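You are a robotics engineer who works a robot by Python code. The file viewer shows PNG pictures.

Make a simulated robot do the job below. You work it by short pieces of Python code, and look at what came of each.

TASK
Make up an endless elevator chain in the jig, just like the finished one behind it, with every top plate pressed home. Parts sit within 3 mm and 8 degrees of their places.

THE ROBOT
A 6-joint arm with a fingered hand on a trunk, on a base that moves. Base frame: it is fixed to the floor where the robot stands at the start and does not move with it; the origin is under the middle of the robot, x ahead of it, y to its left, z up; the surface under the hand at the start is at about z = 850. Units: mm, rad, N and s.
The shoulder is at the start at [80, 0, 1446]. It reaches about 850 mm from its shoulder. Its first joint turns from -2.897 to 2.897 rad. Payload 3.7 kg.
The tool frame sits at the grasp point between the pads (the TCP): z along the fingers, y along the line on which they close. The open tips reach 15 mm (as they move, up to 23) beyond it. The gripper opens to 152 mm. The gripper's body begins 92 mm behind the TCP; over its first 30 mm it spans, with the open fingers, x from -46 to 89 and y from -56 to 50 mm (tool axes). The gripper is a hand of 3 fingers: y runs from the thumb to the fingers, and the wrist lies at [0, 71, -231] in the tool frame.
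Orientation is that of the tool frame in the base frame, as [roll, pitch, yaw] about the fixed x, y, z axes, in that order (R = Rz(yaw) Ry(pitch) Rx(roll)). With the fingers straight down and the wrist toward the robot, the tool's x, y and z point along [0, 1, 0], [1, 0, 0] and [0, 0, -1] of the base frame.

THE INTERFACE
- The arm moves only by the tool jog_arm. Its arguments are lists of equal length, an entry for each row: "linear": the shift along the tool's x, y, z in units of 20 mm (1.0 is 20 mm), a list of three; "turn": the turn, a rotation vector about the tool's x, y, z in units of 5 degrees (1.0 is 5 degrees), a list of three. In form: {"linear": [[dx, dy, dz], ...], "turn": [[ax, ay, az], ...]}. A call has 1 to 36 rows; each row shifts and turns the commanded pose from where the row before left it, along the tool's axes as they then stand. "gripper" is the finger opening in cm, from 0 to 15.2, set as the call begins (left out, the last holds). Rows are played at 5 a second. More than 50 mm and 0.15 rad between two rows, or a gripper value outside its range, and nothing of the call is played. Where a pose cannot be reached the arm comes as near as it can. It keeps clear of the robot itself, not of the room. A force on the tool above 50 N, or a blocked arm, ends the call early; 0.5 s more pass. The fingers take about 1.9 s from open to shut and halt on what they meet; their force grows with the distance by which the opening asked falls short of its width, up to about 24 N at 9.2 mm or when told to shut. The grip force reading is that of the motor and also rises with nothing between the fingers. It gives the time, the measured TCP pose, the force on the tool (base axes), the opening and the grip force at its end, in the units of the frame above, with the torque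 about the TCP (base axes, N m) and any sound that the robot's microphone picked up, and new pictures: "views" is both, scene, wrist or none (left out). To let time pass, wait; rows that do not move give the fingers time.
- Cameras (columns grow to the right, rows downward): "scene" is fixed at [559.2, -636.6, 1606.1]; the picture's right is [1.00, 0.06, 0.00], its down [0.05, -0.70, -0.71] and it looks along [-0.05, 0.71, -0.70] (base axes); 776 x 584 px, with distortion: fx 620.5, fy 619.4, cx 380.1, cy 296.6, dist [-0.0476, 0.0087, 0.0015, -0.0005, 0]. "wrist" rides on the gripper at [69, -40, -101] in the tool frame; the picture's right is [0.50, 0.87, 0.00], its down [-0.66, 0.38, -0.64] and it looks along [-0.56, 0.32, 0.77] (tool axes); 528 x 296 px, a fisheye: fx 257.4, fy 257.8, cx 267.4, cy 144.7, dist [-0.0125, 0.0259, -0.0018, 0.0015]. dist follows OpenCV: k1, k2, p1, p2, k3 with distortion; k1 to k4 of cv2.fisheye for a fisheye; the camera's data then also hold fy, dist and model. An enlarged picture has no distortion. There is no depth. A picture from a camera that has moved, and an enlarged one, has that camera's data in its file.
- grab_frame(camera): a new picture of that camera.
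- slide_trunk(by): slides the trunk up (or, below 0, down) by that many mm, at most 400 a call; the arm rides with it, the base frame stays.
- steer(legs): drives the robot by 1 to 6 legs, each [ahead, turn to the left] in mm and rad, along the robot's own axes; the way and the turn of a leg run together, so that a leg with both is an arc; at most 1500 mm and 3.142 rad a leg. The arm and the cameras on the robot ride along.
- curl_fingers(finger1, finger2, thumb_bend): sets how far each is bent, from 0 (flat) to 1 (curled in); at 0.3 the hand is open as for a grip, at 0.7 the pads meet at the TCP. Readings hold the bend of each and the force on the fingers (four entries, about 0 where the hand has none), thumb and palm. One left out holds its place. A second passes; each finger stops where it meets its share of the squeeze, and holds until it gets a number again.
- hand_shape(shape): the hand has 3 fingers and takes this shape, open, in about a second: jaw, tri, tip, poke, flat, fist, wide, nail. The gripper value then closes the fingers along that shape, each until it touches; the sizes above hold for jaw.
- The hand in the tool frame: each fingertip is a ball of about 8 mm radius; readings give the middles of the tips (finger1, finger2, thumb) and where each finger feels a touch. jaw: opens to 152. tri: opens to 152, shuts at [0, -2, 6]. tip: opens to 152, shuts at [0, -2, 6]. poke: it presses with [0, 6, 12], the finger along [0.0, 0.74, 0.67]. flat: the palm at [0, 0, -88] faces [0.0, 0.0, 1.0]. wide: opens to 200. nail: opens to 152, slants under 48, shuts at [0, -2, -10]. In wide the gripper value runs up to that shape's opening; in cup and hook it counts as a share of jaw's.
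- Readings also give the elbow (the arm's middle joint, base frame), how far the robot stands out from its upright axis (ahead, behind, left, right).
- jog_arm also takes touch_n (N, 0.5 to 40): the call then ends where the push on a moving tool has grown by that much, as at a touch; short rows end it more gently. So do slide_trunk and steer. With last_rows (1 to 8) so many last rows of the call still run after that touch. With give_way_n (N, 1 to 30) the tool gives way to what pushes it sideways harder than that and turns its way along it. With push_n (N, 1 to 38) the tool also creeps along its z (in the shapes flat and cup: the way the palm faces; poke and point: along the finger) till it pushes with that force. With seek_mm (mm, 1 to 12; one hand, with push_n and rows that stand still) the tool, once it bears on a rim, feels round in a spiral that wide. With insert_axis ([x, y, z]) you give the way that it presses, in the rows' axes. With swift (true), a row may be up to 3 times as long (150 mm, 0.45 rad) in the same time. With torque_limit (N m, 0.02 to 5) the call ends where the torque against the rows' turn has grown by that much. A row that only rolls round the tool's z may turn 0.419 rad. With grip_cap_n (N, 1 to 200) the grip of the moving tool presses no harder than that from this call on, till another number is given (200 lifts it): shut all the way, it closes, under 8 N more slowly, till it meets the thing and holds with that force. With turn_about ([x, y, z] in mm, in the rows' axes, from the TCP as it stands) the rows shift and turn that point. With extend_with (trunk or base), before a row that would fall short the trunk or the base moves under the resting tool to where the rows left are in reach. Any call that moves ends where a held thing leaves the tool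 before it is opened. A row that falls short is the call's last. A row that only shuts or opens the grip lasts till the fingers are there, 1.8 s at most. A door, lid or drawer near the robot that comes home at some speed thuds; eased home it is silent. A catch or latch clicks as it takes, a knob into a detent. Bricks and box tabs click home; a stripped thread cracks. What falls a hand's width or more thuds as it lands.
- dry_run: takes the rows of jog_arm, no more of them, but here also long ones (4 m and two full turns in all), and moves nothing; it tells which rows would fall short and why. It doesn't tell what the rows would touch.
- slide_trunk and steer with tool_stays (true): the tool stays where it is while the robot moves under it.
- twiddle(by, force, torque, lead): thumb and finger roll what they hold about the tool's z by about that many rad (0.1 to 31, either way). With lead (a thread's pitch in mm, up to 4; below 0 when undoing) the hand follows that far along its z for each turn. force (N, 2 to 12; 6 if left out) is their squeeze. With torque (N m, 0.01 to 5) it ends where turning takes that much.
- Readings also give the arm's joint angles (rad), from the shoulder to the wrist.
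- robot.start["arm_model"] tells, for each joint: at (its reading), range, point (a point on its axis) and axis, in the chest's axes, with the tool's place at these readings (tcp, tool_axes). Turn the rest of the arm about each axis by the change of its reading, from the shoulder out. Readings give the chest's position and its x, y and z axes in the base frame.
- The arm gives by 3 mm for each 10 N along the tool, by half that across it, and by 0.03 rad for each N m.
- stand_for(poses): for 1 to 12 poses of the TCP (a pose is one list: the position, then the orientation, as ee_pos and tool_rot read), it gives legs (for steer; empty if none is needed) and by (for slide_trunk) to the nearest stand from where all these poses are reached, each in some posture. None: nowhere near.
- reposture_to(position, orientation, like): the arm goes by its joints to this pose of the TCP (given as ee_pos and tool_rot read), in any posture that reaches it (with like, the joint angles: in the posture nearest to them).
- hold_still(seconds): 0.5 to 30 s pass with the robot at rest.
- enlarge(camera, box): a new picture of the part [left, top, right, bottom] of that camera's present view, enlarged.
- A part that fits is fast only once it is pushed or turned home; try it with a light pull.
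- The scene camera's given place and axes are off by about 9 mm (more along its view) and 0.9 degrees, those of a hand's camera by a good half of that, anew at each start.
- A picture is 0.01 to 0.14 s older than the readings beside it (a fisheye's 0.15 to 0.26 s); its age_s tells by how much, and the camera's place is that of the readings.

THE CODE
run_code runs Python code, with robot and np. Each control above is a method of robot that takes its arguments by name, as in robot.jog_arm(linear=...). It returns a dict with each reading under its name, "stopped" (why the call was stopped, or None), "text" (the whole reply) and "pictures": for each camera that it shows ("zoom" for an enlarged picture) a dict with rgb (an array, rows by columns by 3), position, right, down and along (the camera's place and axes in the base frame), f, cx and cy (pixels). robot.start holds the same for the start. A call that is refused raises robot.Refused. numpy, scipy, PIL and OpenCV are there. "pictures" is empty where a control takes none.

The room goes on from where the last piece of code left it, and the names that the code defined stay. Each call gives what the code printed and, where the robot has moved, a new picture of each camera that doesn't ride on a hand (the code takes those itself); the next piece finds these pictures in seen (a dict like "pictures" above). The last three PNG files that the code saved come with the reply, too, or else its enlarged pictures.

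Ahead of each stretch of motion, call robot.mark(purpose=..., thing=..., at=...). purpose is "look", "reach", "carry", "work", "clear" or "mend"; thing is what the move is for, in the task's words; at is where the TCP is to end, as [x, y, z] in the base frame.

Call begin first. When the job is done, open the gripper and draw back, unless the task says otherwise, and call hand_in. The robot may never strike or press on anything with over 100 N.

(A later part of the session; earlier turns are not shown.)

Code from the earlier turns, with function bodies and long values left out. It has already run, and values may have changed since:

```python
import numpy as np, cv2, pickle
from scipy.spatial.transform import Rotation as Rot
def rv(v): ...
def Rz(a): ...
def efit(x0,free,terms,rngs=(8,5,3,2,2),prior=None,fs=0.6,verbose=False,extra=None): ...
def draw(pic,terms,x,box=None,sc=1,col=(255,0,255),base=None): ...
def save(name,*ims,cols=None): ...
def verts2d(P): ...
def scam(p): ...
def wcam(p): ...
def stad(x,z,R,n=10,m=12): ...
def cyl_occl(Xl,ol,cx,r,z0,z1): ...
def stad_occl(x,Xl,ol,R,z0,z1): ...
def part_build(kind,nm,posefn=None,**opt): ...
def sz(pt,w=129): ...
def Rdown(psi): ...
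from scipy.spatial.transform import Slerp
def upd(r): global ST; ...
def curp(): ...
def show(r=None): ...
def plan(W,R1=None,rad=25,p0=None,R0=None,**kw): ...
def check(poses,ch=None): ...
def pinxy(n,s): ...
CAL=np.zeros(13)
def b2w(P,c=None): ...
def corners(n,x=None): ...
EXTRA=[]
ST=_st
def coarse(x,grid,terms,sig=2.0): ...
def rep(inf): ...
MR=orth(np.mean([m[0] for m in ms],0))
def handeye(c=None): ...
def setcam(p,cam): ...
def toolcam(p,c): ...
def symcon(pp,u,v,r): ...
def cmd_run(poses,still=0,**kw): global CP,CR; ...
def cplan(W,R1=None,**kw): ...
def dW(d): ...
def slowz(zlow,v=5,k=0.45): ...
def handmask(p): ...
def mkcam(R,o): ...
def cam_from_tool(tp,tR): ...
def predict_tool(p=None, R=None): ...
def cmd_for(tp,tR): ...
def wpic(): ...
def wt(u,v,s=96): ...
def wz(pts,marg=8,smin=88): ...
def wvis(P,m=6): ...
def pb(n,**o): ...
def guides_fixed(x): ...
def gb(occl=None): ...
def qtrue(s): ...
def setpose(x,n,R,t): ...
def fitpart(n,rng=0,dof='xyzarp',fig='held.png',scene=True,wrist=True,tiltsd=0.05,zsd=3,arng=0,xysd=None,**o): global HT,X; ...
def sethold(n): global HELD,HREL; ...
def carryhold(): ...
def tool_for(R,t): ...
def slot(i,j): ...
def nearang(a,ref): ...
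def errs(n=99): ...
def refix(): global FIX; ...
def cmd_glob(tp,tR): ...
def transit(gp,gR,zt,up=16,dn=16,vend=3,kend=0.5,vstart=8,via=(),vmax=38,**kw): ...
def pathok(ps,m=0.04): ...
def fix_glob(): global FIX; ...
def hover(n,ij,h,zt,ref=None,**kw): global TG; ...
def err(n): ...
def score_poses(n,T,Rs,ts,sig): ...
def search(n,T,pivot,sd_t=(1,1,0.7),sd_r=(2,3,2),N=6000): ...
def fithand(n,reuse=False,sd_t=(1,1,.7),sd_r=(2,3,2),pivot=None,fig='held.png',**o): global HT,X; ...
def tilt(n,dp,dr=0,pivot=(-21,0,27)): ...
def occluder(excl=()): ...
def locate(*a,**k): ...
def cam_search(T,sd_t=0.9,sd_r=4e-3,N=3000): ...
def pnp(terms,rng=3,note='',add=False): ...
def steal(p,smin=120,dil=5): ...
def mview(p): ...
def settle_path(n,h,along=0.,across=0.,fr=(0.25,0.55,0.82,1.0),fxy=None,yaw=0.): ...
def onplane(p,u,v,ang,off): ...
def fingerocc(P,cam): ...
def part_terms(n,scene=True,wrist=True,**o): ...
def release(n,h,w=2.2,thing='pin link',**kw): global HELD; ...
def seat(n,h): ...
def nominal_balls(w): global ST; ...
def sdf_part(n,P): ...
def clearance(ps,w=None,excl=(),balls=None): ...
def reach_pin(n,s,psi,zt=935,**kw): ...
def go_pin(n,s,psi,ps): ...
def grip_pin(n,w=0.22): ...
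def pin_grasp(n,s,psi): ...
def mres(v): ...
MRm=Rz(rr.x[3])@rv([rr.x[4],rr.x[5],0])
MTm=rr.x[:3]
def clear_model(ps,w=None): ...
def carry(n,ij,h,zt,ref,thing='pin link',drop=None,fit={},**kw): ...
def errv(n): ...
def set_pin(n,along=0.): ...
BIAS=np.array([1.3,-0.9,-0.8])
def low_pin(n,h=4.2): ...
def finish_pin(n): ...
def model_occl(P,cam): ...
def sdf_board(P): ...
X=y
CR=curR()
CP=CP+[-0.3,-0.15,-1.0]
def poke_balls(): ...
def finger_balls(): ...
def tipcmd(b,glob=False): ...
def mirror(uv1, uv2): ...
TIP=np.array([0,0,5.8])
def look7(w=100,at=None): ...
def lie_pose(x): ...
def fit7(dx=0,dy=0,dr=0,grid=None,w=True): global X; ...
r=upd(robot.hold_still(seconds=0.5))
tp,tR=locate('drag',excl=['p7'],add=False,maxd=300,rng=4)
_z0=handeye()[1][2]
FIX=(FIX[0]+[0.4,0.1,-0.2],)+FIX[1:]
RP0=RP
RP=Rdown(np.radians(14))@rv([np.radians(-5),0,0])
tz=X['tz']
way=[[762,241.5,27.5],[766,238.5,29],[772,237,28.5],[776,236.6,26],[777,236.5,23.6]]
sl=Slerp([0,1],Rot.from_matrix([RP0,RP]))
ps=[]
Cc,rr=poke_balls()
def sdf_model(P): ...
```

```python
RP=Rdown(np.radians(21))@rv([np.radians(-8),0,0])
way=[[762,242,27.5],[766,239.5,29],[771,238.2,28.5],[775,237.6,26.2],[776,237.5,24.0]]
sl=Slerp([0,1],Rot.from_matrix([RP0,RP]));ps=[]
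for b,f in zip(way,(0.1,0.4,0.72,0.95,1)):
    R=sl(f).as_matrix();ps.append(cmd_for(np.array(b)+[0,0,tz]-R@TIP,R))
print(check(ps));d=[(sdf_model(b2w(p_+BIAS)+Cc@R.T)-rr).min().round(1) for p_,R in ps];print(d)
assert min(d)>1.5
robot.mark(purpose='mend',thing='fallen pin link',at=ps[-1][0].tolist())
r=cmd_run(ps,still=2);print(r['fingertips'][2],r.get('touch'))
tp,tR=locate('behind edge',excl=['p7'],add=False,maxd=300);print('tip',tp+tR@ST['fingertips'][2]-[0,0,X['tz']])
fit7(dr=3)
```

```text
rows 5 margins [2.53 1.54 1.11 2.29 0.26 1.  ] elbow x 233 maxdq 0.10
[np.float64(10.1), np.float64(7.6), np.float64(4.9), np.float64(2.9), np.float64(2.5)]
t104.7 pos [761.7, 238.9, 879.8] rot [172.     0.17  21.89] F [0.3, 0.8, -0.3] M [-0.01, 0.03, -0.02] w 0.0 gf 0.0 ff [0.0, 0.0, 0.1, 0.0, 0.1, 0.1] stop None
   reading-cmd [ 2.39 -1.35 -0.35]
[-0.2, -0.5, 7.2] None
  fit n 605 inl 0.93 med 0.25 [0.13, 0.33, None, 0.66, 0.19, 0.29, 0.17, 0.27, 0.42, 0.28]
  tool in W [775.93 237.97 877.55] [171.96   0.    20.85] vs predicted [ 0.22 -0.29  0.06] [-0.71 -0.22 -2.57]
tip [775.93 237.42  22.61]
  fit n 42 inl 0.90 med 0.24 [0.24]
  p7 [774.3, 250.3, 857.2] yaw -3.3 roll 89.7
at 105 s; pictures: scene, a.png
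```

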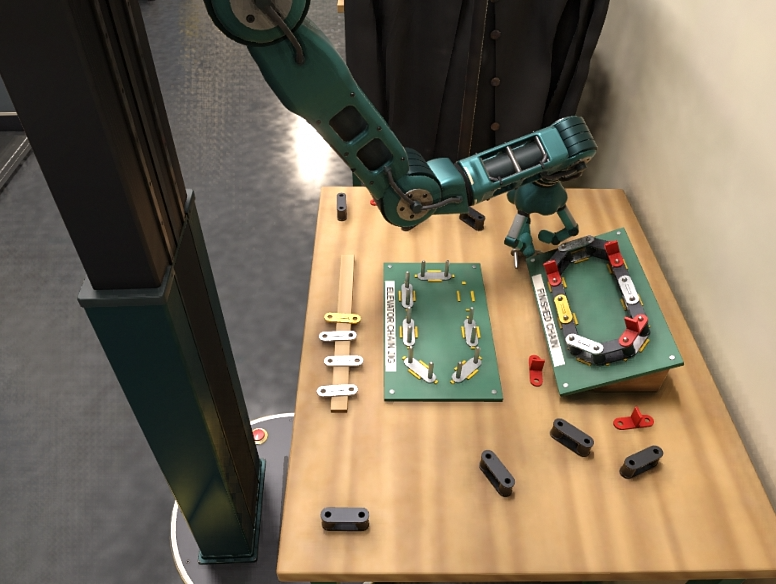

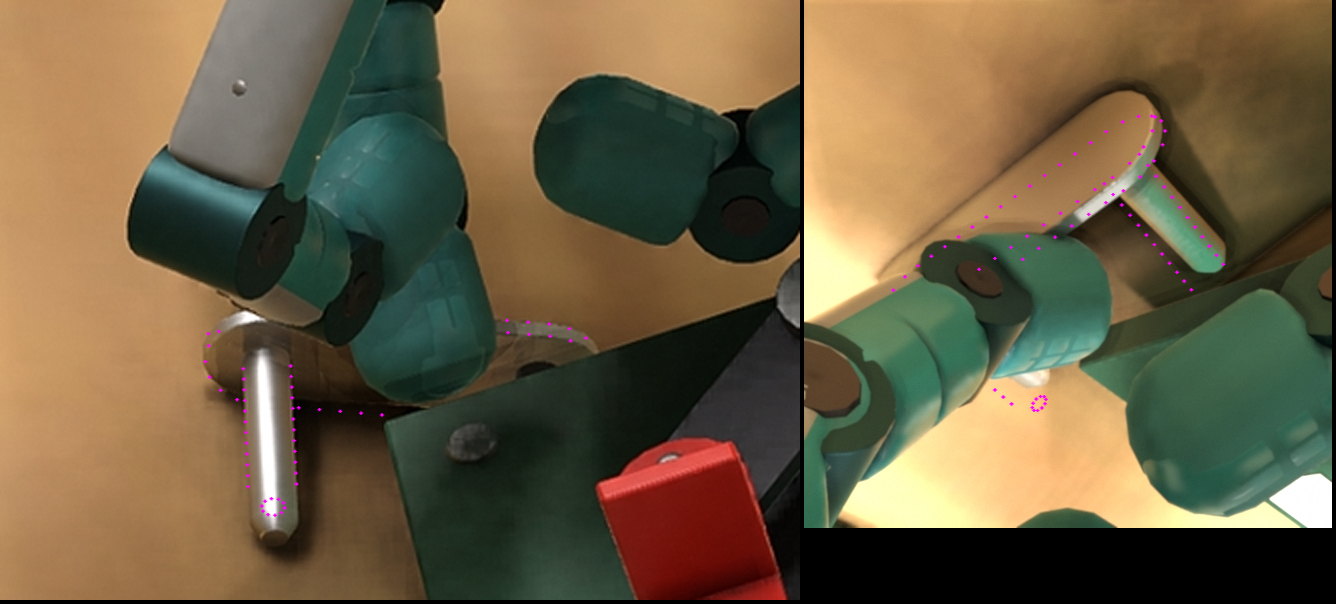

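```python
def lie_build(oc):
    pbn=part_build('pin','p7',posefn=lie_pose,occl=oc,skip=('top','bot'),zlo=9)
    def build(x,cam):
        f=pbn(x,cam);R,t=lie_pose(x);ol=(cam.o-t)@R
        A,TA,NA=stad(x,3,9.45);Bq_,TB,NB=stad(x,0,9.45);v=ol-A;fac=(v*NA).sum(1)/np.linalg.norm(v,axis=1)
        near,far=(A,Bq_) if ol[2]>1.5 else (Bq_,A)
        L=np.r_[near,far[fac>0.15]];Tl=np.r_[TA,TA[fac>0.15]];keep=~oc(L@R.T+t,cam)
        for s in(-1,1): keep&=~cyl_occl(L,ol,s*x['P']/2,4.3,3,38)
        L,Tl=L[keep],Tl[keep];k2=~stad_occl(x,(f(x)[0]-t)@R,ol,9.6,0,3)
        def pts(y):
            R,t=lie_pose(y);a,b=f(y);return np.r_[a[k2],L@R.T+t],np.r_[b[k2],(L+.1*Tl)@R.T+t]
        return pts
    return build
def fit7(dx=0,dy=0,dr=0,sd=(1.5,2.5,3,6)):
    global X
    X['p7x']+=dx;X['p7y']+=dy;X['p7r']+=np.radians(dr);X['p7z']=lie_pose(X)[1][2]
    oc=lambda P,c:model_occl(P,c)|fingerocc(P,c)
    s=look7(129);s['mask']=steal(s);p=wz(corners('p7'),marg=14)
    T=[(s,scam(s),lie_build(oc)),(p,wcam(p),lie_build(oc))]
    rng=np.random.default_rng(0);sd=np.array(sd,float)*[1,1,np.pi/180,np.pi/180];m=np.array([X['p7'+k] for k in 'xyar']);V=rng.normal(size=(5000,4))*sd
    def mk(V):
        V=V+m;V[:,3]=np.minimum(V[:,3],np.radians(101));Rs=(Rot.from_rotvec(np.outer(V[:,2],[0,0,1]))*Rot.from_rotvec(np.outer(V[:,3],[1,0,0]))).as_matrix()
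        return Rs,np.c_[V[:,:2],X['tz']+9.5*np.sin(V[:,3])-3*np.minimum(np.cos(V[:,3]),0)],V
    for it,(sig,sc) in enumerate([(3,.25),(2,.1),(1.4,.04),(1.3,0)]):
        S=score_poses('p7',T,*mk(V)[:2],sig)-0.3*((V/sd)**2).sum(1);o=np.argsort(-S)[:[100,50,20,1][it]]
        if sc: V=np.r_[V[o],V[o][rng.integers(len(o),size=2000)]+rng.normal(size=(2000,4))*sd*sc]
    y=dict(X);y.update(zip(['p7'+k for k in 'xyar'],mk(V[o])[2][0]))
    y,inf=efit(y,['p7'+k for k in 'xyar'],T,rngs=(3,2,2));rep(inf);X=y;X['p7z']=lie_pose(X)[1][2]
    R,t=lie_pose(X);print('  p7',t,'yaw %.1f roll %.1f'%(np.degrees(X['p7a']),np.degrees(X['p7r'])),'inner top corner',R@[0,9.5,3]+t-[0,0,X['tz']],'right tip',R@[21,0,38]+t-[0,0,X['tz']])
    save('a.png',draw(s,T,X,[188,130,588,430],2),draw(p,T,X))
X['p7r']=np.radians(100);X['p7a']=0;fit7(dy=1)
```

```text
fit n 116 inl 0.85 med 0.35 [0.32, 0.49]
  p7 [774.36 250.95 857.63] yaw -1.3 roll 100.6 inner top corner [774.25 246.26  18.67] right tip [794.5  213.14   2.89]
at 105 s; pictures: a.png
```

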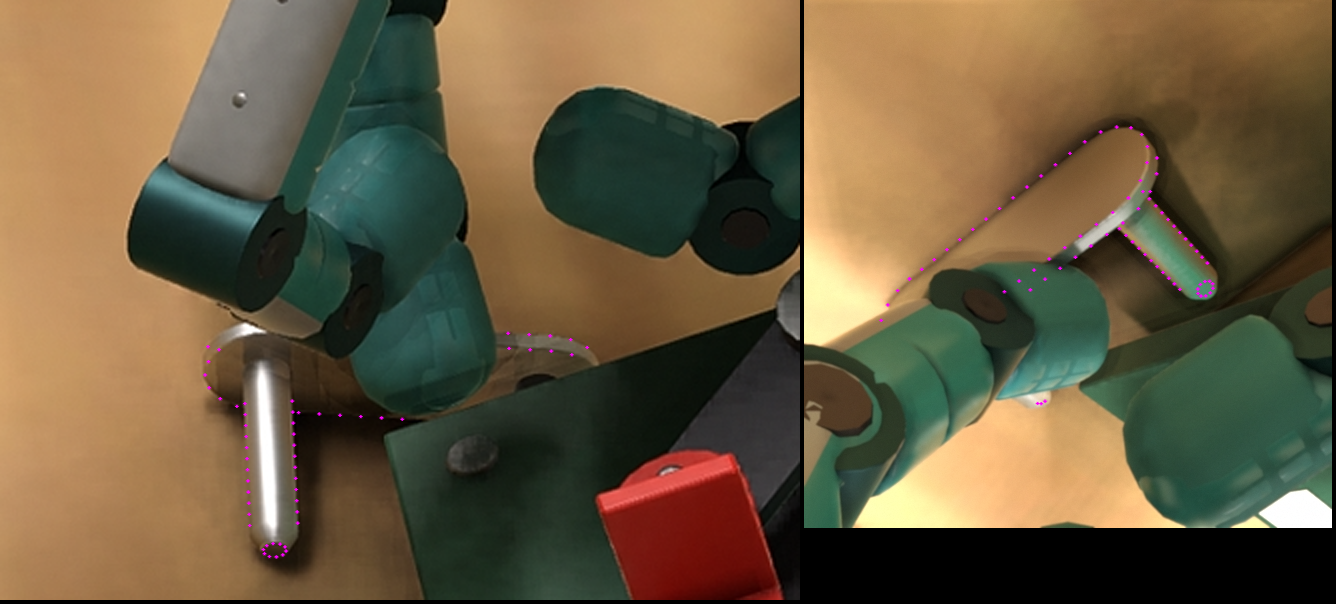

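```python
robot.mark(purpose='mend',thing='fallen pin link',at=(CP+[2,14,0]).tolist())
r=cmd_run([(CP+dW([2*f,14*f,0]),CR) for f in(.1,.27,.45,.63,.82,1)],still=2);print(r['fingertips'][2],r.get('touch'))
tp,tR=locate('push',excl=['p7'],add=False,maxd=300);print('tip',tp+tR@ST['fingertips'][2]-[0,0,X['tz']])
fit7(dy=7,dr=-15,sd=(2,4,4,12))
```

```text
t106.4 pos [763.3, 253.8, 880.0] rot [171.94   0.11  21.77] F [-0.2, -0.2, 0.0] M [0.0, 0.02, 0.02] w 0.0 gf 0.0 ff [0.1, 0.0, 0.0, 0.0, 0.2, 0.0] stop None
   reading-cmd [ 2.22 -0.34 -0.16]
[-0.3, 0.2, 5.8] None
  fit n 783 inl 0.94 med 0.25 [0.29, 0.32, None, 0.71, 0.17, 0.19, 0.19, 0.26, 0.27, 0.35, 0.39, 0.24, 0.25]
  tool in W [777.55 252.41 877.72] [171.97  -0.07  20.95] vs predicted [-0.38  0.44  0.17] [ 0.65 -1.14  1.71]
tip [777.64 251.36  24.27]
  fit n 135 inl 0.79 med 0.52 [0.52, 0.51]
  p7 [774.64 258.68 856.8 ] yaw -1.1 roll 72.5 inner top corner [774.64 258.68  19.02] right tip [794.92 222.03  20.51]
at 106 s; pictures: scene, a.png
```

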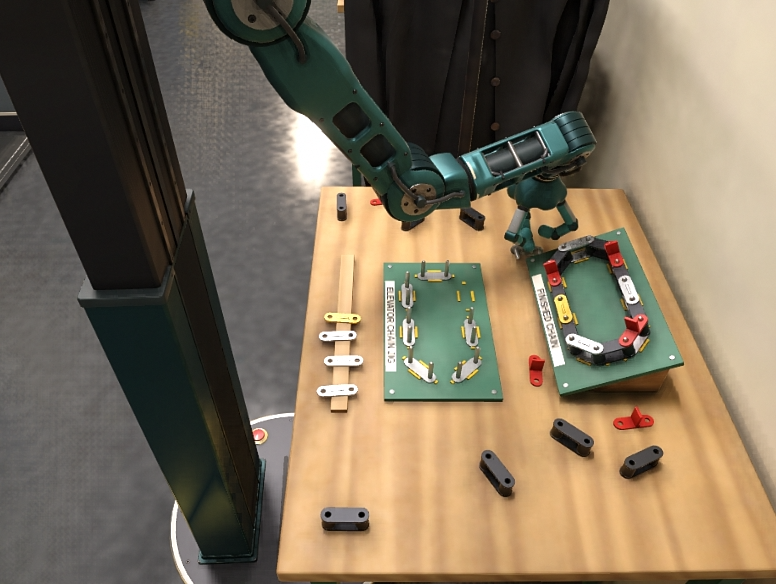

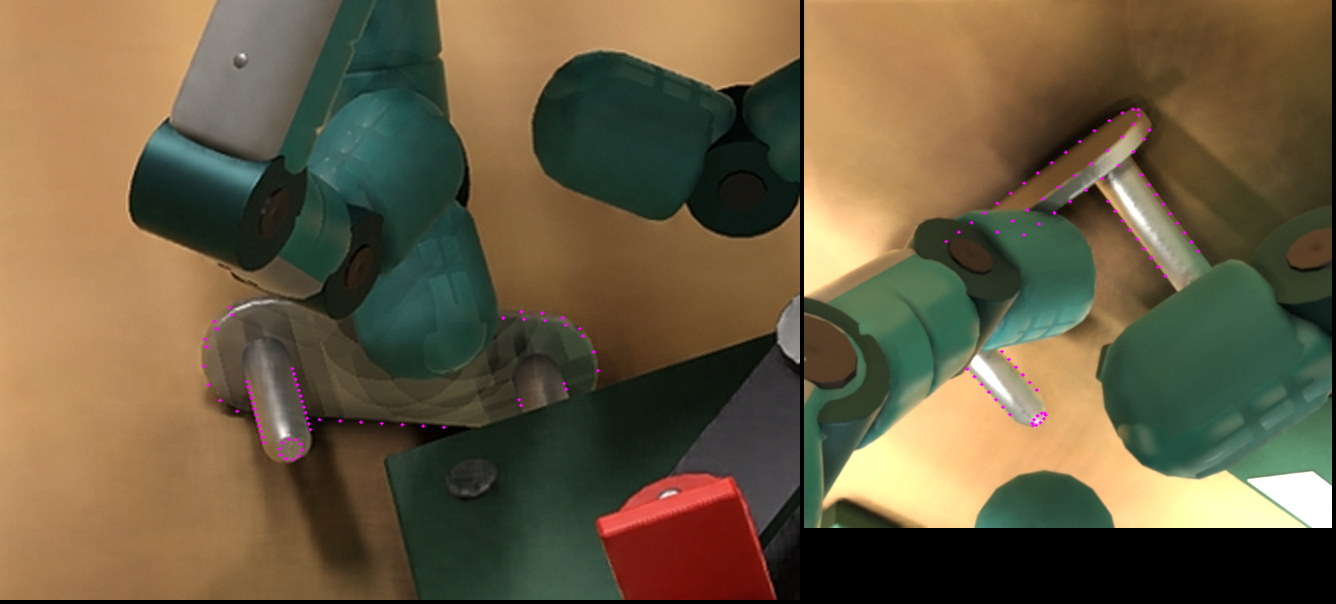

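```python
robot.mark(purpose='mend',thing='fallen pin link',at=(CP+[0,17,-6.5]).tolist())
r=cmd_run([(CP+dW([0,a_,b_]),CR) for a_,b_ in[(1.5,0),(4,-0.1),(6.5,-0.5),(9,-1.3),(11.3,-2.5),(13.3,-3.8),(15,-5.2),(16.3,-6.3)]],still=2);print(r['fingertips'][2],r.get('touch'),r.get('sound'))
tp,tR=locate('push',excl=['p7'],add=False,maxd=300);print('tip',tp+tR@ST['fingertips'][2]-[0,0,X['tz']])
s=sz([775,265,865],100);p=wz(np.array([[745,250,850],[805,285,885],[745,285,850],[805,250,885]]))
save('a.png',s['rgb'],p['rgb'])
```

```text
t108.5 pos [762.8, 271.0, 873.0] rot [172.     0.06  21.94] F [-0.6, 0.9, -0.3] M [0.07, -0.02, -0.01] w 0.0 gf 0.1 ff [0.1, 0.0, 0.1, 0.1, 0.1, 0.1] stop None
   reading-cmd [ 1.97  0.72 -0.93]
[-0.3, 0.2, 5.8] None None
  fit n 892 inl 0.90 med 0.29 [0.11, 0.38, None, 1.05, 0.2, 0.24, 0.21, 0.24, 0.24, 0.64, None, 0.45, 0.31, 0.45, 0.18, 0.41]
  tool in W [777.53 268.59 871.65] [171.95  -0.04  21.  ] vs predicted [-0.02 -0.12  0.23] [-0.59  0.42  0.94]
tip [777.62 267.54  18.2 ]
at 109 s; pictures: scene, a.png
```

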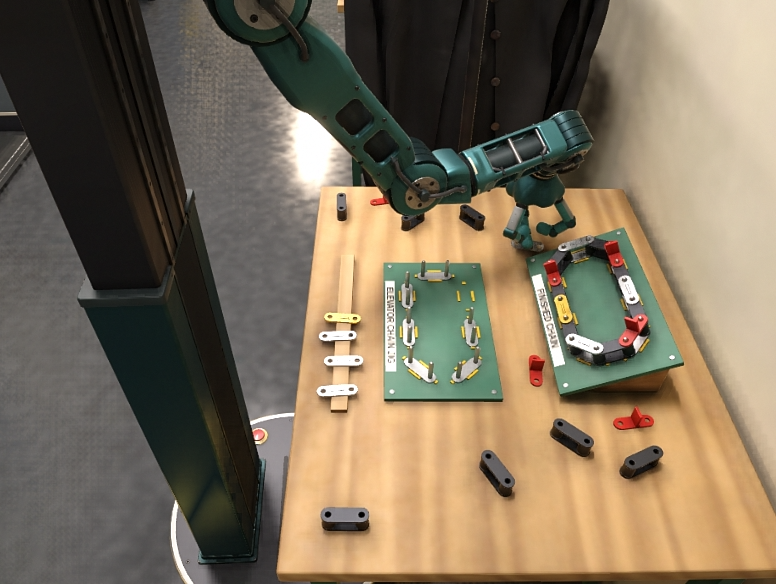

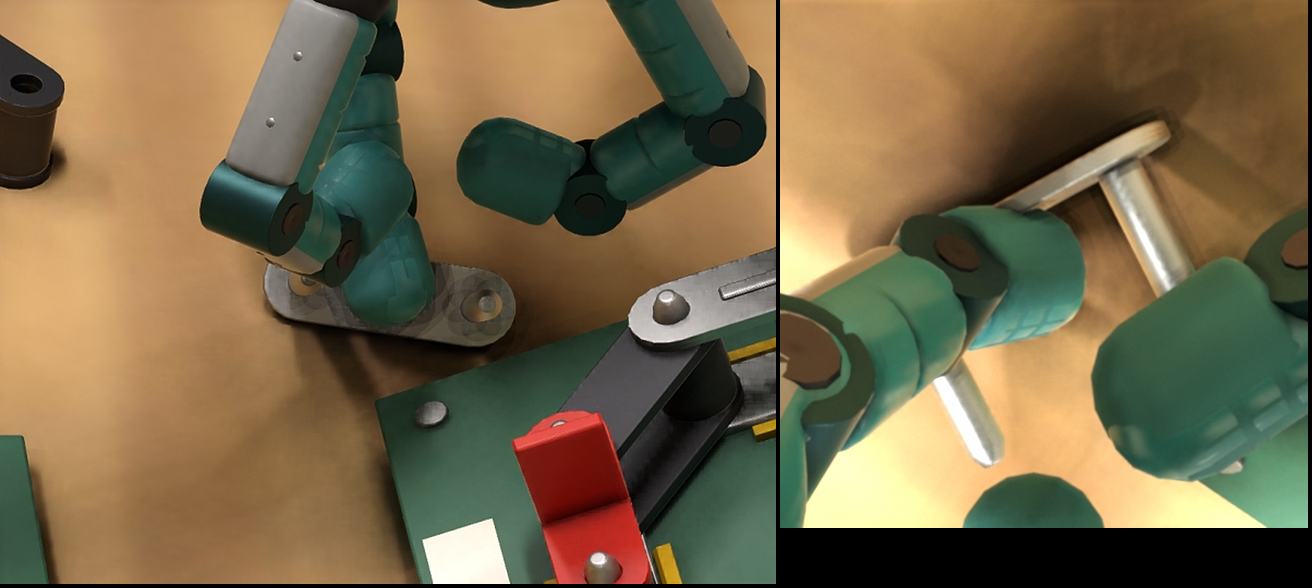

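```python
X['p7r']=np.radians(49);X['p7y']=272;X['p7a']=np.radians(-4);fit7(sd=(2,3,4,5))
```

```text
fit n 124 inl 0.77 med 0.43 [0.42, 0.68]
  p7 [778.03 276.92 855.25] yaw -9.3 roll 52.3 inner top corner [778.58 280.31  16.86] right tip [793.93 243.88  30.77]
at 109 s; pictures: a.png
```

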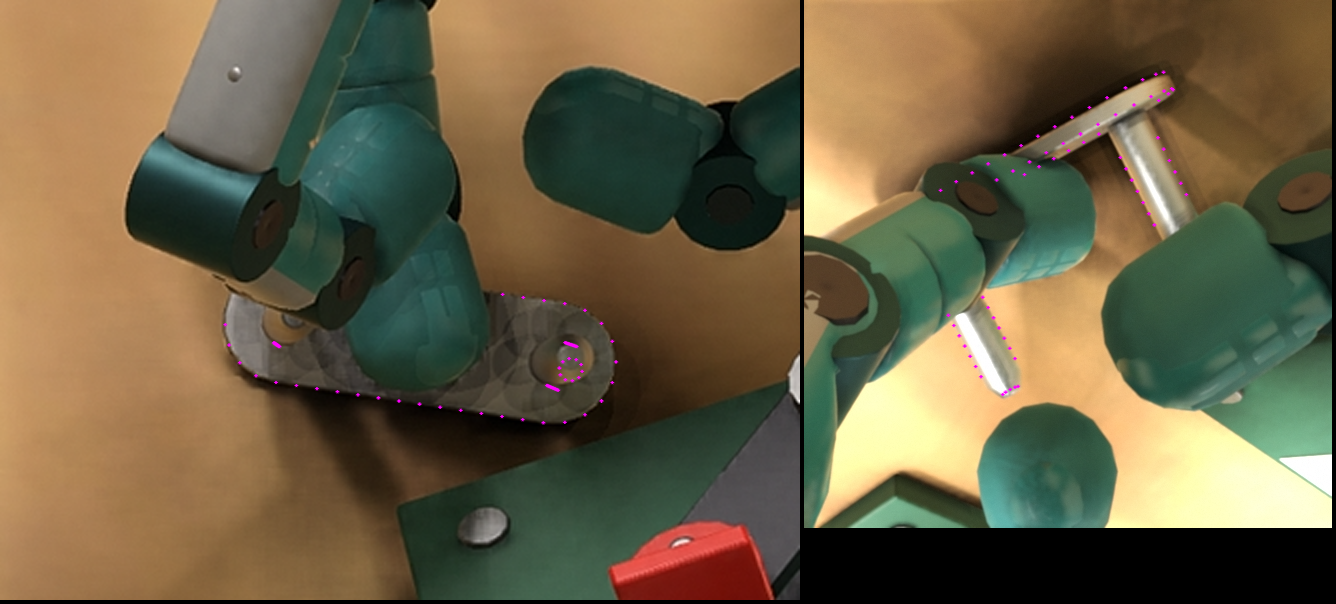

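```python
robot.mark(purpose='mend',thing='fallen pin link',at=(CP+[0,2.5,-4]).tolist())
r=cmd_run([(CP+dW([0,a_,b_]),CR) for a_,b_ in[(.6,-.9),(1.3,-2),(2,-3.1),(2.5,-4)]],still=2);print(r['fingertips'][2],r.get('touch'),r.get('sound'))
tp,tR=locate('push',excl=['p7'],add=False,maxd=300);print('tip',tp+tR@ST['fingertips'][2]-[0,0,X['tz']])
s=sz([775,275,865],100);p=wz(np.array([[745,255,850],[805,290,885],[745,290,850],[805,255,885]]))
save('a.png',s['rgb'],p['rgb'])
```

```text
t109.8 pos [763.2, 272.3, 869.3] rot [172.     0.06  21.94] F [0.1, 0.0, 0.3] M [0.01, -0.02, -0.02] w 0.0 gf 0.1 ff [0.0, 0.1, 0.0, 0.0, 0.1, 0.1] stop None
   reading-cmd [ 2.41 -0.45 -0.67]
[-0.3, 0.2, 5.8] None None
  fit n 837 inl 0.91 med 0.27 [0.12, 0.38, None, None, 0.2, 0.22, 0.2, 0.21, 0.29, 0.7, None, None, 0.3, 0.44, 0.19, 0.53]
  tool in W [777.51 271.29 867.65] [171.95  -0.06  21.04] vs predicted [-0.02  0.21 -0.  ] [ 0.15 -0.41  0.55]
tip [777.6  270.24  14.2 ]
at 110 s; pictures: scene, a.png
```

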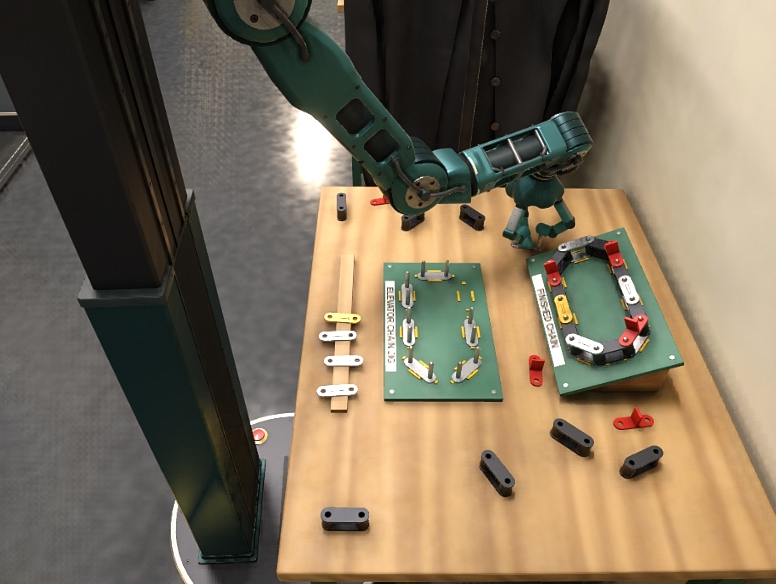

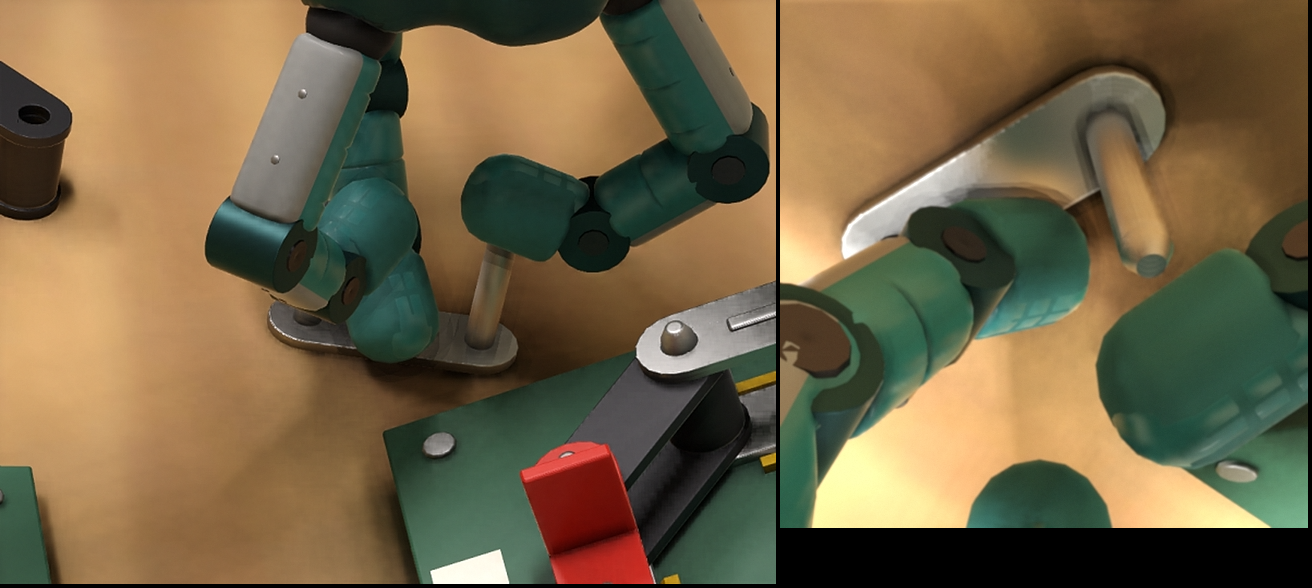

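```python
setpose(X,'p7',Rz(np.radians(-9)),np.array([778.5,280,X['tz']]))
fithand('p7',pivot=(0,0,0),sd_t=(2,2.5,.3),sd_r=(.5,.5,3))
X['p7z']=X['tz'];X['p7r']=X['p7p']=0.
def pin_grasp(n,s,psi):
    tR=Rdown(np.radians(psi))@rv([np.radians(-4),0,0]);return np.r_[pinxy(n,s),X['tz']+25.5]-tR@[0.2,1.2,6],tR
for psi in (46,50,54):
    gp,gR=cmd_glob(*pin_grasp('p7',-1,psi));print(psi,gp,check([(gp,gR)]),check([(gp+[0,0,45],gR)]))
```

```text
fit n 134 inl 0.75 med 0.60 [0.41, 0.49, 0.8]
  p7 moved [-0.01  0.88  0.01] dyaw 1.31 | pos [778.49 280.88 847.75] yaw -7.69 roll -0.07 pitch 0.11 sd [0.1  0.08 0.1  0.19 0.22 0.22]
46 [740.   286.   881.63] rows 1 margins [2.51 1.65 1.19 2.23 0.11 1.6 ] elbow x 266 maxdq 0.00 rows 1 margins [ 2.51  1.63  1.2   2.19 -0.01  1.5 ] elbow x 270 maxdq 0.00
50 [739.94 285.9  881.63] rows 1 margins [2.5  1.64 1.16 2.24 0.08 1.66] elbow x 269 maxdq 0.00 rows 1 margins [ 2.5   1.62  1.22  2.2  -0.05  1.56] elbow x 273 maxdq 0.00
54 [739.88 285.81 881.63] rows 1 margins [2.5  1.63 1.14 2.26 0.05 1.73] elbow x 272 maxdq 0.00 rows 1 margins [ 2.5   1.61  1.24  2.21 -0.08  1.62] elbow x 275 maxdq 0.00
at 110 s; pictures: held.png
```

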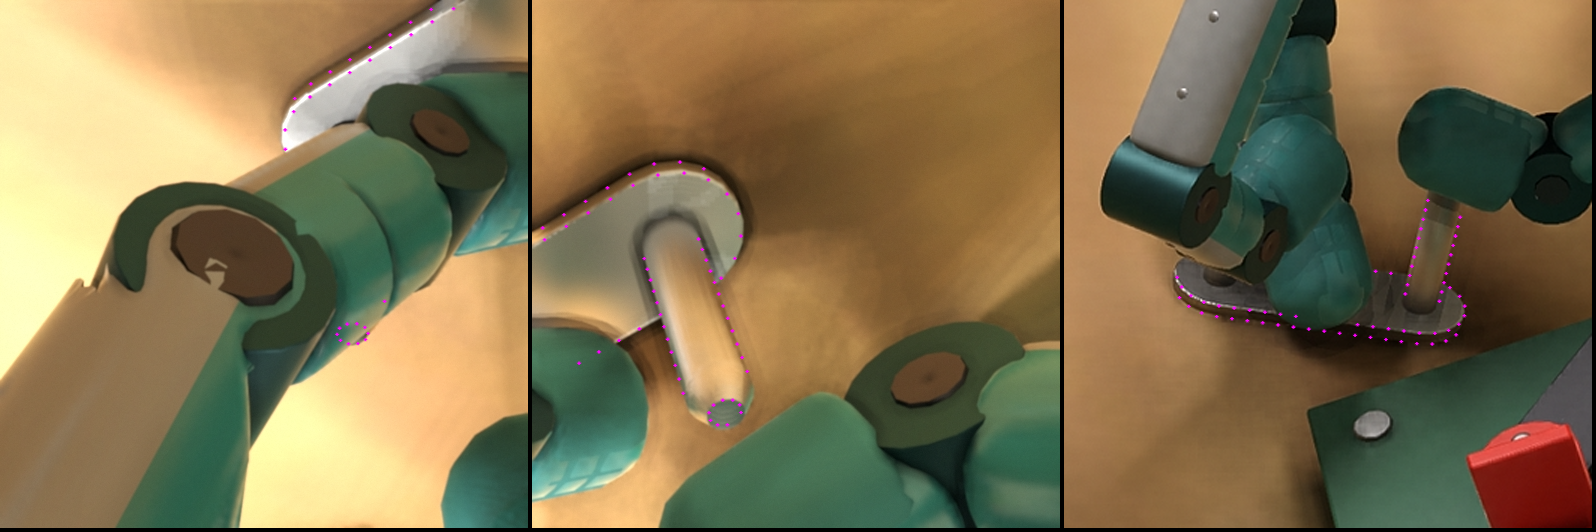

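```python
_st=ST
up=[(CP+[0,0,h],CR) for h in (5,10,20,35,55)];clearance(up)
ST={**ST,'shape':'jaw'};print([clear_model(up[-1:],w) for w in (152,100,60)]);clearance(up[-1:][:0]+[],152) if 0 else None;ST=_st
gp,gR=cmd_glob(*pin_grasp('p7',-1,52))
robot.mark(purpose='mend',thing='fallen pin link',at=gp.tolist())
r=upd(robot.slide_trunk(by=55));show(r);CP=CP+[0,0,55];print(r['chest position'],curp()-CP)
r=upd(robot.hand_shape(shape='tri'));show(r);print(r['fingertips'])
top=np.r_[gp[:2],CP[2]]
sl=Slerp([0,1],Rot.from_matrix([CR,gR]));f=np.linspace(0,1,9)[1:];f=f*f*(3-2*f)
ps=[(CP+(top-CP)*g,sl(g).as_matrix()) for g in f]
ps+=plan([gp],gR,p0=top,R0=gR,vmax=16,acc=7,vz=lambda P:3+0.5*(P[:,2]-gp[2]));print(check(ps));pathok(ps);clearance(ps,22);clear_model(ps,22)
```

```text
clearance: [('p7', (1.6, 1, 'hand')), ('b6', (63.5, 1, 'hand'))]
 model clearance 20 at row 0
 model clearance 28 at row 0
 model clearance 35 at row 0
[np.float64(19.8211208171009), np.float64(28.212459506331495), np.float64(35.09443281033282)]
t111.0 pos [762.8, 273.0, 923.6] rot [172.     0.06  21.72] F [0.3, 0.1, -0.9] M [0.03, -0.03, -0.03] w 0.0 gf 0.0 ff [0.0, 0.0, 0.0, 0.0, 0.1, 0.0] stop None
[293.4, 20.2, 1441.6] [ 2.01  0.25 -1.37]
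t111.9 pos [762.8, 273.1, 924.0] rot [172.     0.06  21.89] F [-0.3, 0.2, -0.1] M [0.0, 0.01, 0.0] w 148.5 gf 0.1 ff [0.0, 0.1, 0.1, 0.0, 0.0, 0.0] stop None
[[69.1, 39.6, 7.0], [-69.1, 40.5, 6.8], [-0.1, -83.2, 7.3]]
rows 14 margins [2.5  1.61 0.92 2.26 0.1  1.29] elbow x 258 maxdq 0.08
 clearance: [('p7', (5.5, 14, 'hand')), ('b6', (30.6, 14, 'hand'))]
 model clearance 24 at row 13
at 112 s; pictures: scene
```

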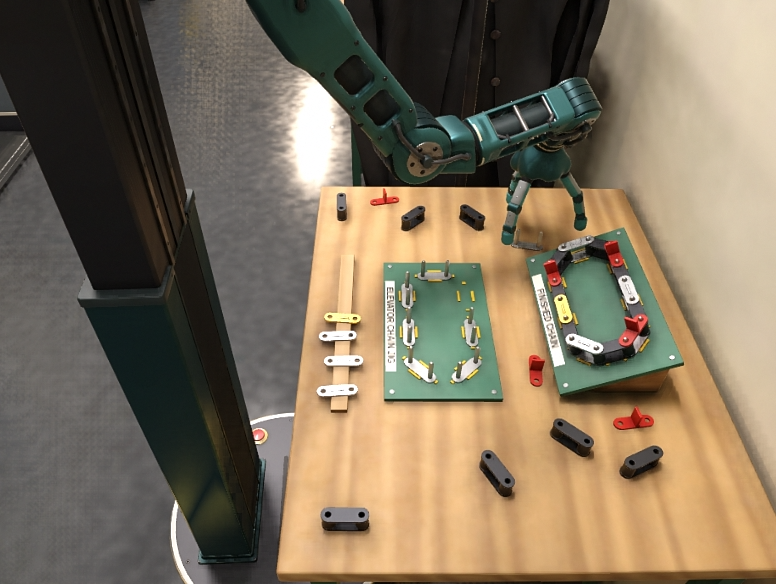

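```python
r=cmd_run(ps,still=2,gripper=2.2);print(r['fingertips']);fix_glob()
tp,tR=locate('at p7',maxd=300,add=False);fithand('p7',pivot=(0,0,0),sd_t=(.6,.6,.3),sd_r=(.5,.5,1));off=pin_grasp('p7',-1,52)[0]-tp;print('off',off)
```

```text
t115.4 pos [741.3, 285.6, 881.1] rot [176.01   0.    52.54] F [0.0, 0.1, 0.5] M [-0.02, 0.01, -0.02] w 21.1 gf 0.0 ff [0.0, 0.1, 0.1, 0.0, 0.0, 0.0] stop None
   reading-cmd [ 1.39 -0.25 -0.53]
[[17.3, 10.6, 5.9], [-16.7, 9.8, 6.3], [0.0, -18.5, 5.7]]
  fit n 399 inl 0.87 med 0.32 [0.55, 0.4, 0.22, 0.21, 0.49, 0.27, None, None, None, 0.38]
  tool in W [756.63 286.09 880.33] [175.78  -0.42  51.62] vs predicted [0.21 1.58 1.19] [ 3.44 -7.55 -6.62]
  fit n 135 inl 0.78 med 0.55 [0.63, 0.02, 0.48]
  p7 moved [-0.12  0.41 -0.17] dyaw 0.58 | pos [778.37 281.29 847.58] yaw -7.11 roll 0.09 pitch 0.14 sd [0.08 0.07 0.07 0.27 0.29 0.19]
off [-0.36 -1.38 -1.19]
at 115 s; pictures: scene, held.png
```

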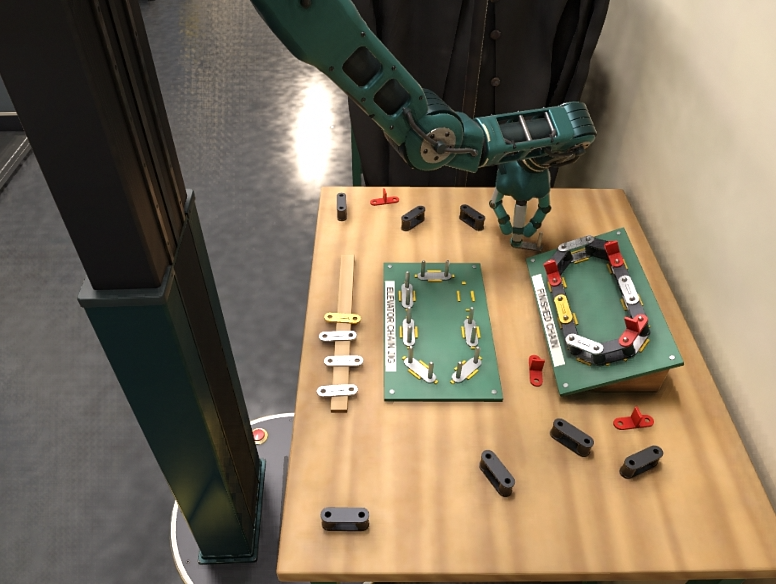

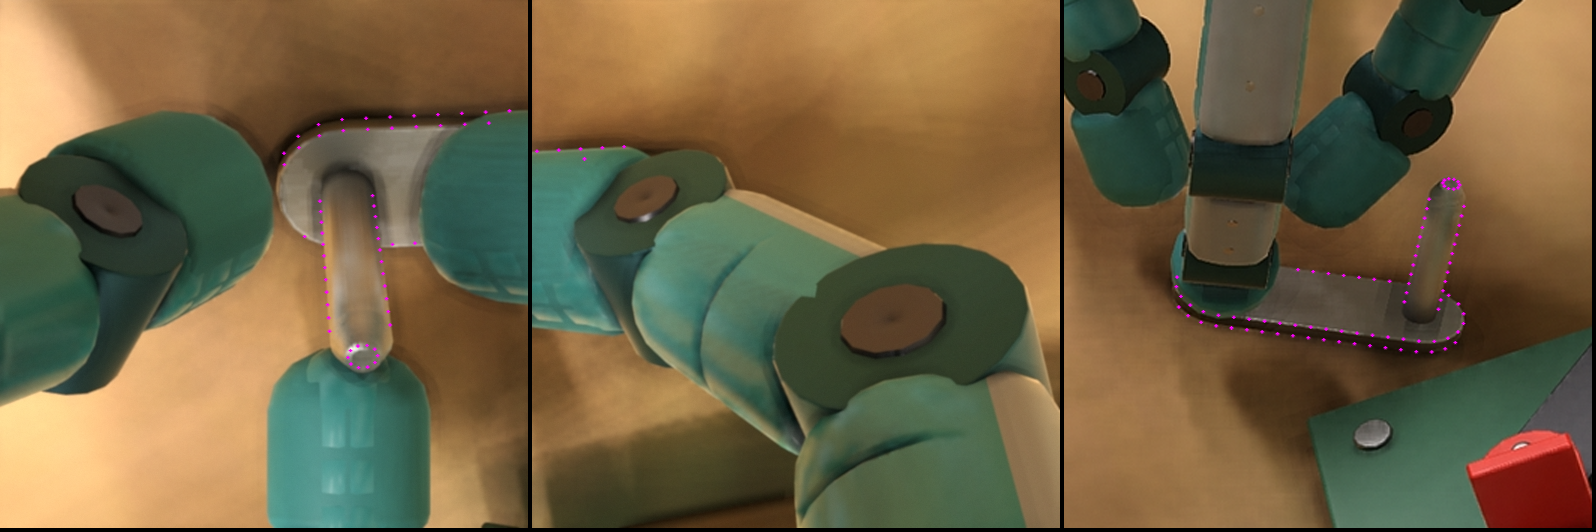

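```python
r=cmd_run([(CP+[-0.3,-1.1,-1.0],CR)])
r=cmd_run([],still=2,gripper=0.1,grip_cap_n=9);print(r['fingertips'],r.get('touch'),r['bend'])
locate('p7 gripped',excl=['p7'],maxd=300,add=False);fithand('p7',sd_t=(1,1,.5),sd_r=(1.5,1.5,2));sethold('p7');print('pin in tool',HREL[0]@[-21,0,25.5]+HREL[1])
```

```text
t116.0 pos [742.0, 285.3, 881.3] rot [176.01   0.    52.54] F [0.2, 0.3, 0.5] M [-0.02, 0.01, -0.03] w 21.1 gf 0.0 ff [0.0, 0.0, 0.0, 0.0, 0.0, 0.0] stop None
   reading-cmd [2.39 0.55 0.67]
t117.4 pos [741.9, 285.2, 881.0] rot [176.01   0.    52.54] F [0.0, -1.0, -0.1] M [-0.01, -0.06, 0.02] w 1.3 gf 8.7 ff [8.5, 8.4, 0.0, 0.1, 7.9, 0.0] stop None
   reading-cmd [2.29 0.45 0.37]
[[9.9, 5.4, 6.1], [-6.9, 4.3, 6.1], [0.3, -8.0, 6.2]] [[5.2, 3.0, 5.7], [-1.6, 1.5, 6.5], [0.6, -1.6, 5.8]] [0.68, 0.7, 0.7]
  fit n 322 inl 0.92 med 0.28 [0.28, 0.28, 0.18, 0.3, None, 1.05, None, 0.54]
  tool in W [756.47 284.46 878.42] [175.88  -0.25  51.72] vs predicted [ 0.17 -0.52 -0.9 ] [-1.34  3.15  1.78]
  fit n 133 inl 0.77 med 0.41 [0.61, 0.82, 0.39]
  p7 moved [ 0.89 -0.54  0.27] dyaw -0.74 | pos [779.26 280.75 847.84] yaw -7.85 roll -0.79 pitch 0.47 sd [0.06 0.05 0.06 0.17 0.2  0.14]
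  in tool: centre [11.07 17.93 32.  ] axis 59.5 up [ 0.02  0.07 -1.  ]
pin in tool [0.96 1.72 5.05]
at 117 s; pictures: scene, held.png
```

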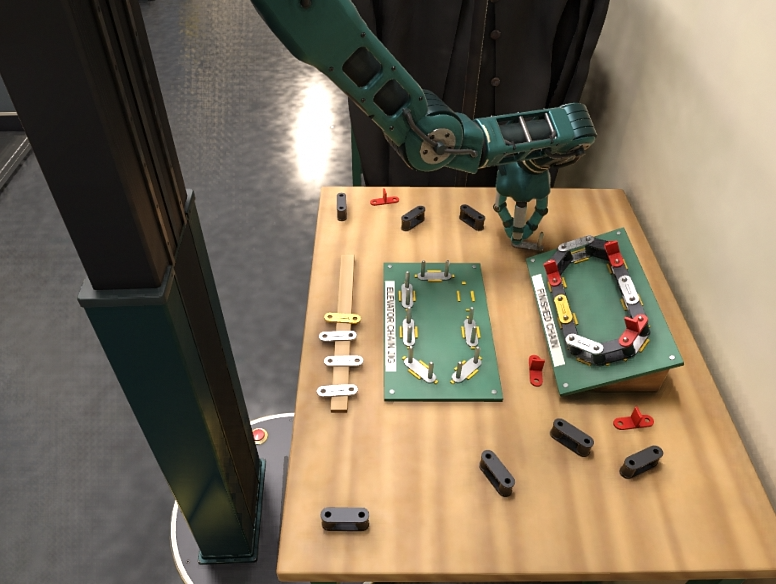

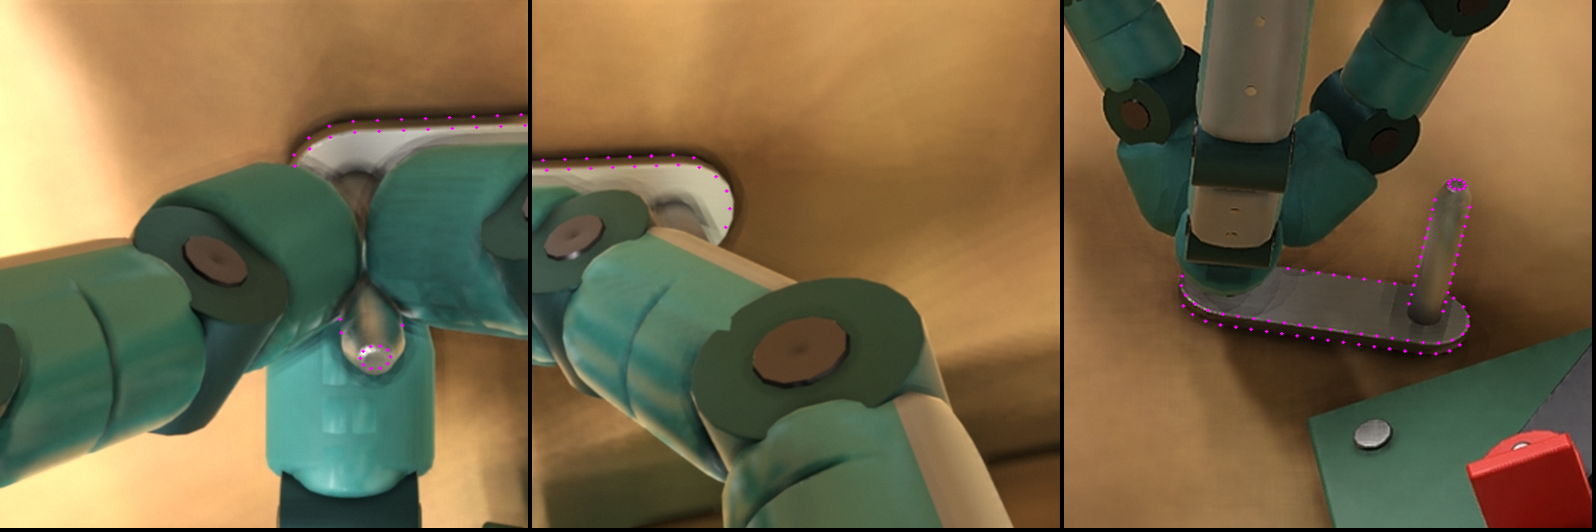

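```python
def carry(n,ij,h,zt,ref,thing='pin link',drop=None,fit={},purpose='carry',**kw):
    kw={**dict(up=14,dn=10,vend=3,kend=0.45),**kw}
    ps=hover(n,ij,h,zt,ref=ref,**kw);cl=clearance(ps[1:])
    assert (not cl or cl[0][1][0]>1.5) and clear_model(ps)>4,'clearance'
    robot.mark(purpose=purpose,thing=thing,at=(ps[-1][0]-[0,0,h if drop is None else drop]).tolist())
    r=cmd_run(ps,still=4);print('  tips',r['fingertips'])
    assert not r['stopped'],r['stopped']
    fix_glob();locate('hover '+n);fithand(n,**{**dict(sd_r=(2,3,1.5),sd_t=(1,1,1.2)),**fit});sethold(n);err(n)
tilt('p7',1.0,0.6,pivot=(-21,0,26));sethold('p7')
carry('p7',(10,11),9,908,-86,vmax=24,wmax=0.1,vstart=5)
```

```text
in tool: centre [11.07 17.37 32.32] axis 59.5 up [ 0.02  0.09 -1.  ]
 goal [642.38 151.86 897.66] [174.71  -1.11 -25.64]
 path: rows 18 margins [2.5  1.03 0.6  2.23 0.15 0.66] elbow x 75 maxdq 0.15
 clearance: [('p1', (13.9, 17, 'hand')), ('p6', (24.1, 17, 'load')), ('b6', (41.6, 1, 'hand')), ('p5', (58.6, 17, 'hand'))]
 model clearance 2 at row 4
Traceback (most recent call last):
  File "code91", line 11, in <module>
    carry('p7',(10,11),9,908,-86,vmax=24,wmax=0.1,vstart=5)
    ~~~~~^^^^^^^^^^^^^^^^^^^^^^^^^^^^^^^^^^^^^^^^^^^^^^^^^^
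  File "code91", line 5, in carry
    assert (not cl or cl[0][1][0]>1.5) and clear_model(ps)>4,'clearance'
           ^^^^^^^^^^^^^^^^^^^^^^^^^^^^^^^^^^^^^^^^^^^^^^^^^
AssertionError: clearance
at 117 s; pictures: none, as the robot has not moved
```

```python
carry('p7',(10,11),9,909,-86,vmax=24,wmax=0.1,vstart=5,via=[(675,262,909)])
```

```text
goal [642.38 151.86 897.66] [174.71  -1.11 -25.64]
 path: rows 18 margins [2.5  1.03 0.6  2.23 0.15 0.65] elbow x 75 maxdq 0.17
 clearance: [('p1', (11.1, 14, 'hand')), ('p6', (24.1, 17, 'load')), ('b6', (41.5, 1, 'hand')), ('p5', (58.6, 17, 'hand'))]
 model clearance 21 at row 4
t122.3 pos [644.2, 152.8, 896.9] rot [174.75  -1.26 -25.61] F [0.2, 0.2, -0.4] M [0.03, 0.02, 0.01] w 2.3 gf 9.2 ff [8.8, 7.7, 0.1, 0.0, 8.3, 0.0] stop None
   reading-cmd [ 1.82  0.94 -0.76]
  tips [[9.9, 5.4, 6.1], [-8.3, 3.8, 6.0], [0.7, -6.8, 6.3]]
  fit n 1001 inl 0.89 med 0.27 [0.45, 0.24, 0.29, 0.26, 0.27, 0.2, 0.54, 0.57, 0.35, 0.21, 0.25, 0.3, 0.17, 0.48, 0.35]
  tool in W [655.22 151.47 894.51] [174.85  -1.38 -26.5 ] vs predicted [-0.63  0.8  -0.84] [ 0.58 -4.52  0.12]
  fit n 143 inl 0.76 med 0.41 [0.59, 0.39, 0.4]
  p7 moved [-0.33 -0.44  0.88] dyaw 0.02 | pos [656.44 127.68 865.03] yaw -86.07 roll 0.24 pitch -1.01 sd [0.04 0.06 0.06 0.1  0.12 0.11]
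  in tool: centre [10.99 17.99 31.49] axis 59.5 up [ 0.01  0.08 -1.  ]
  err along -0.43 across -0.78 yaw 0.02 height 9.03 roll 0.24 pitch -1.01
at 122 s; pictures: scene, held.png
```

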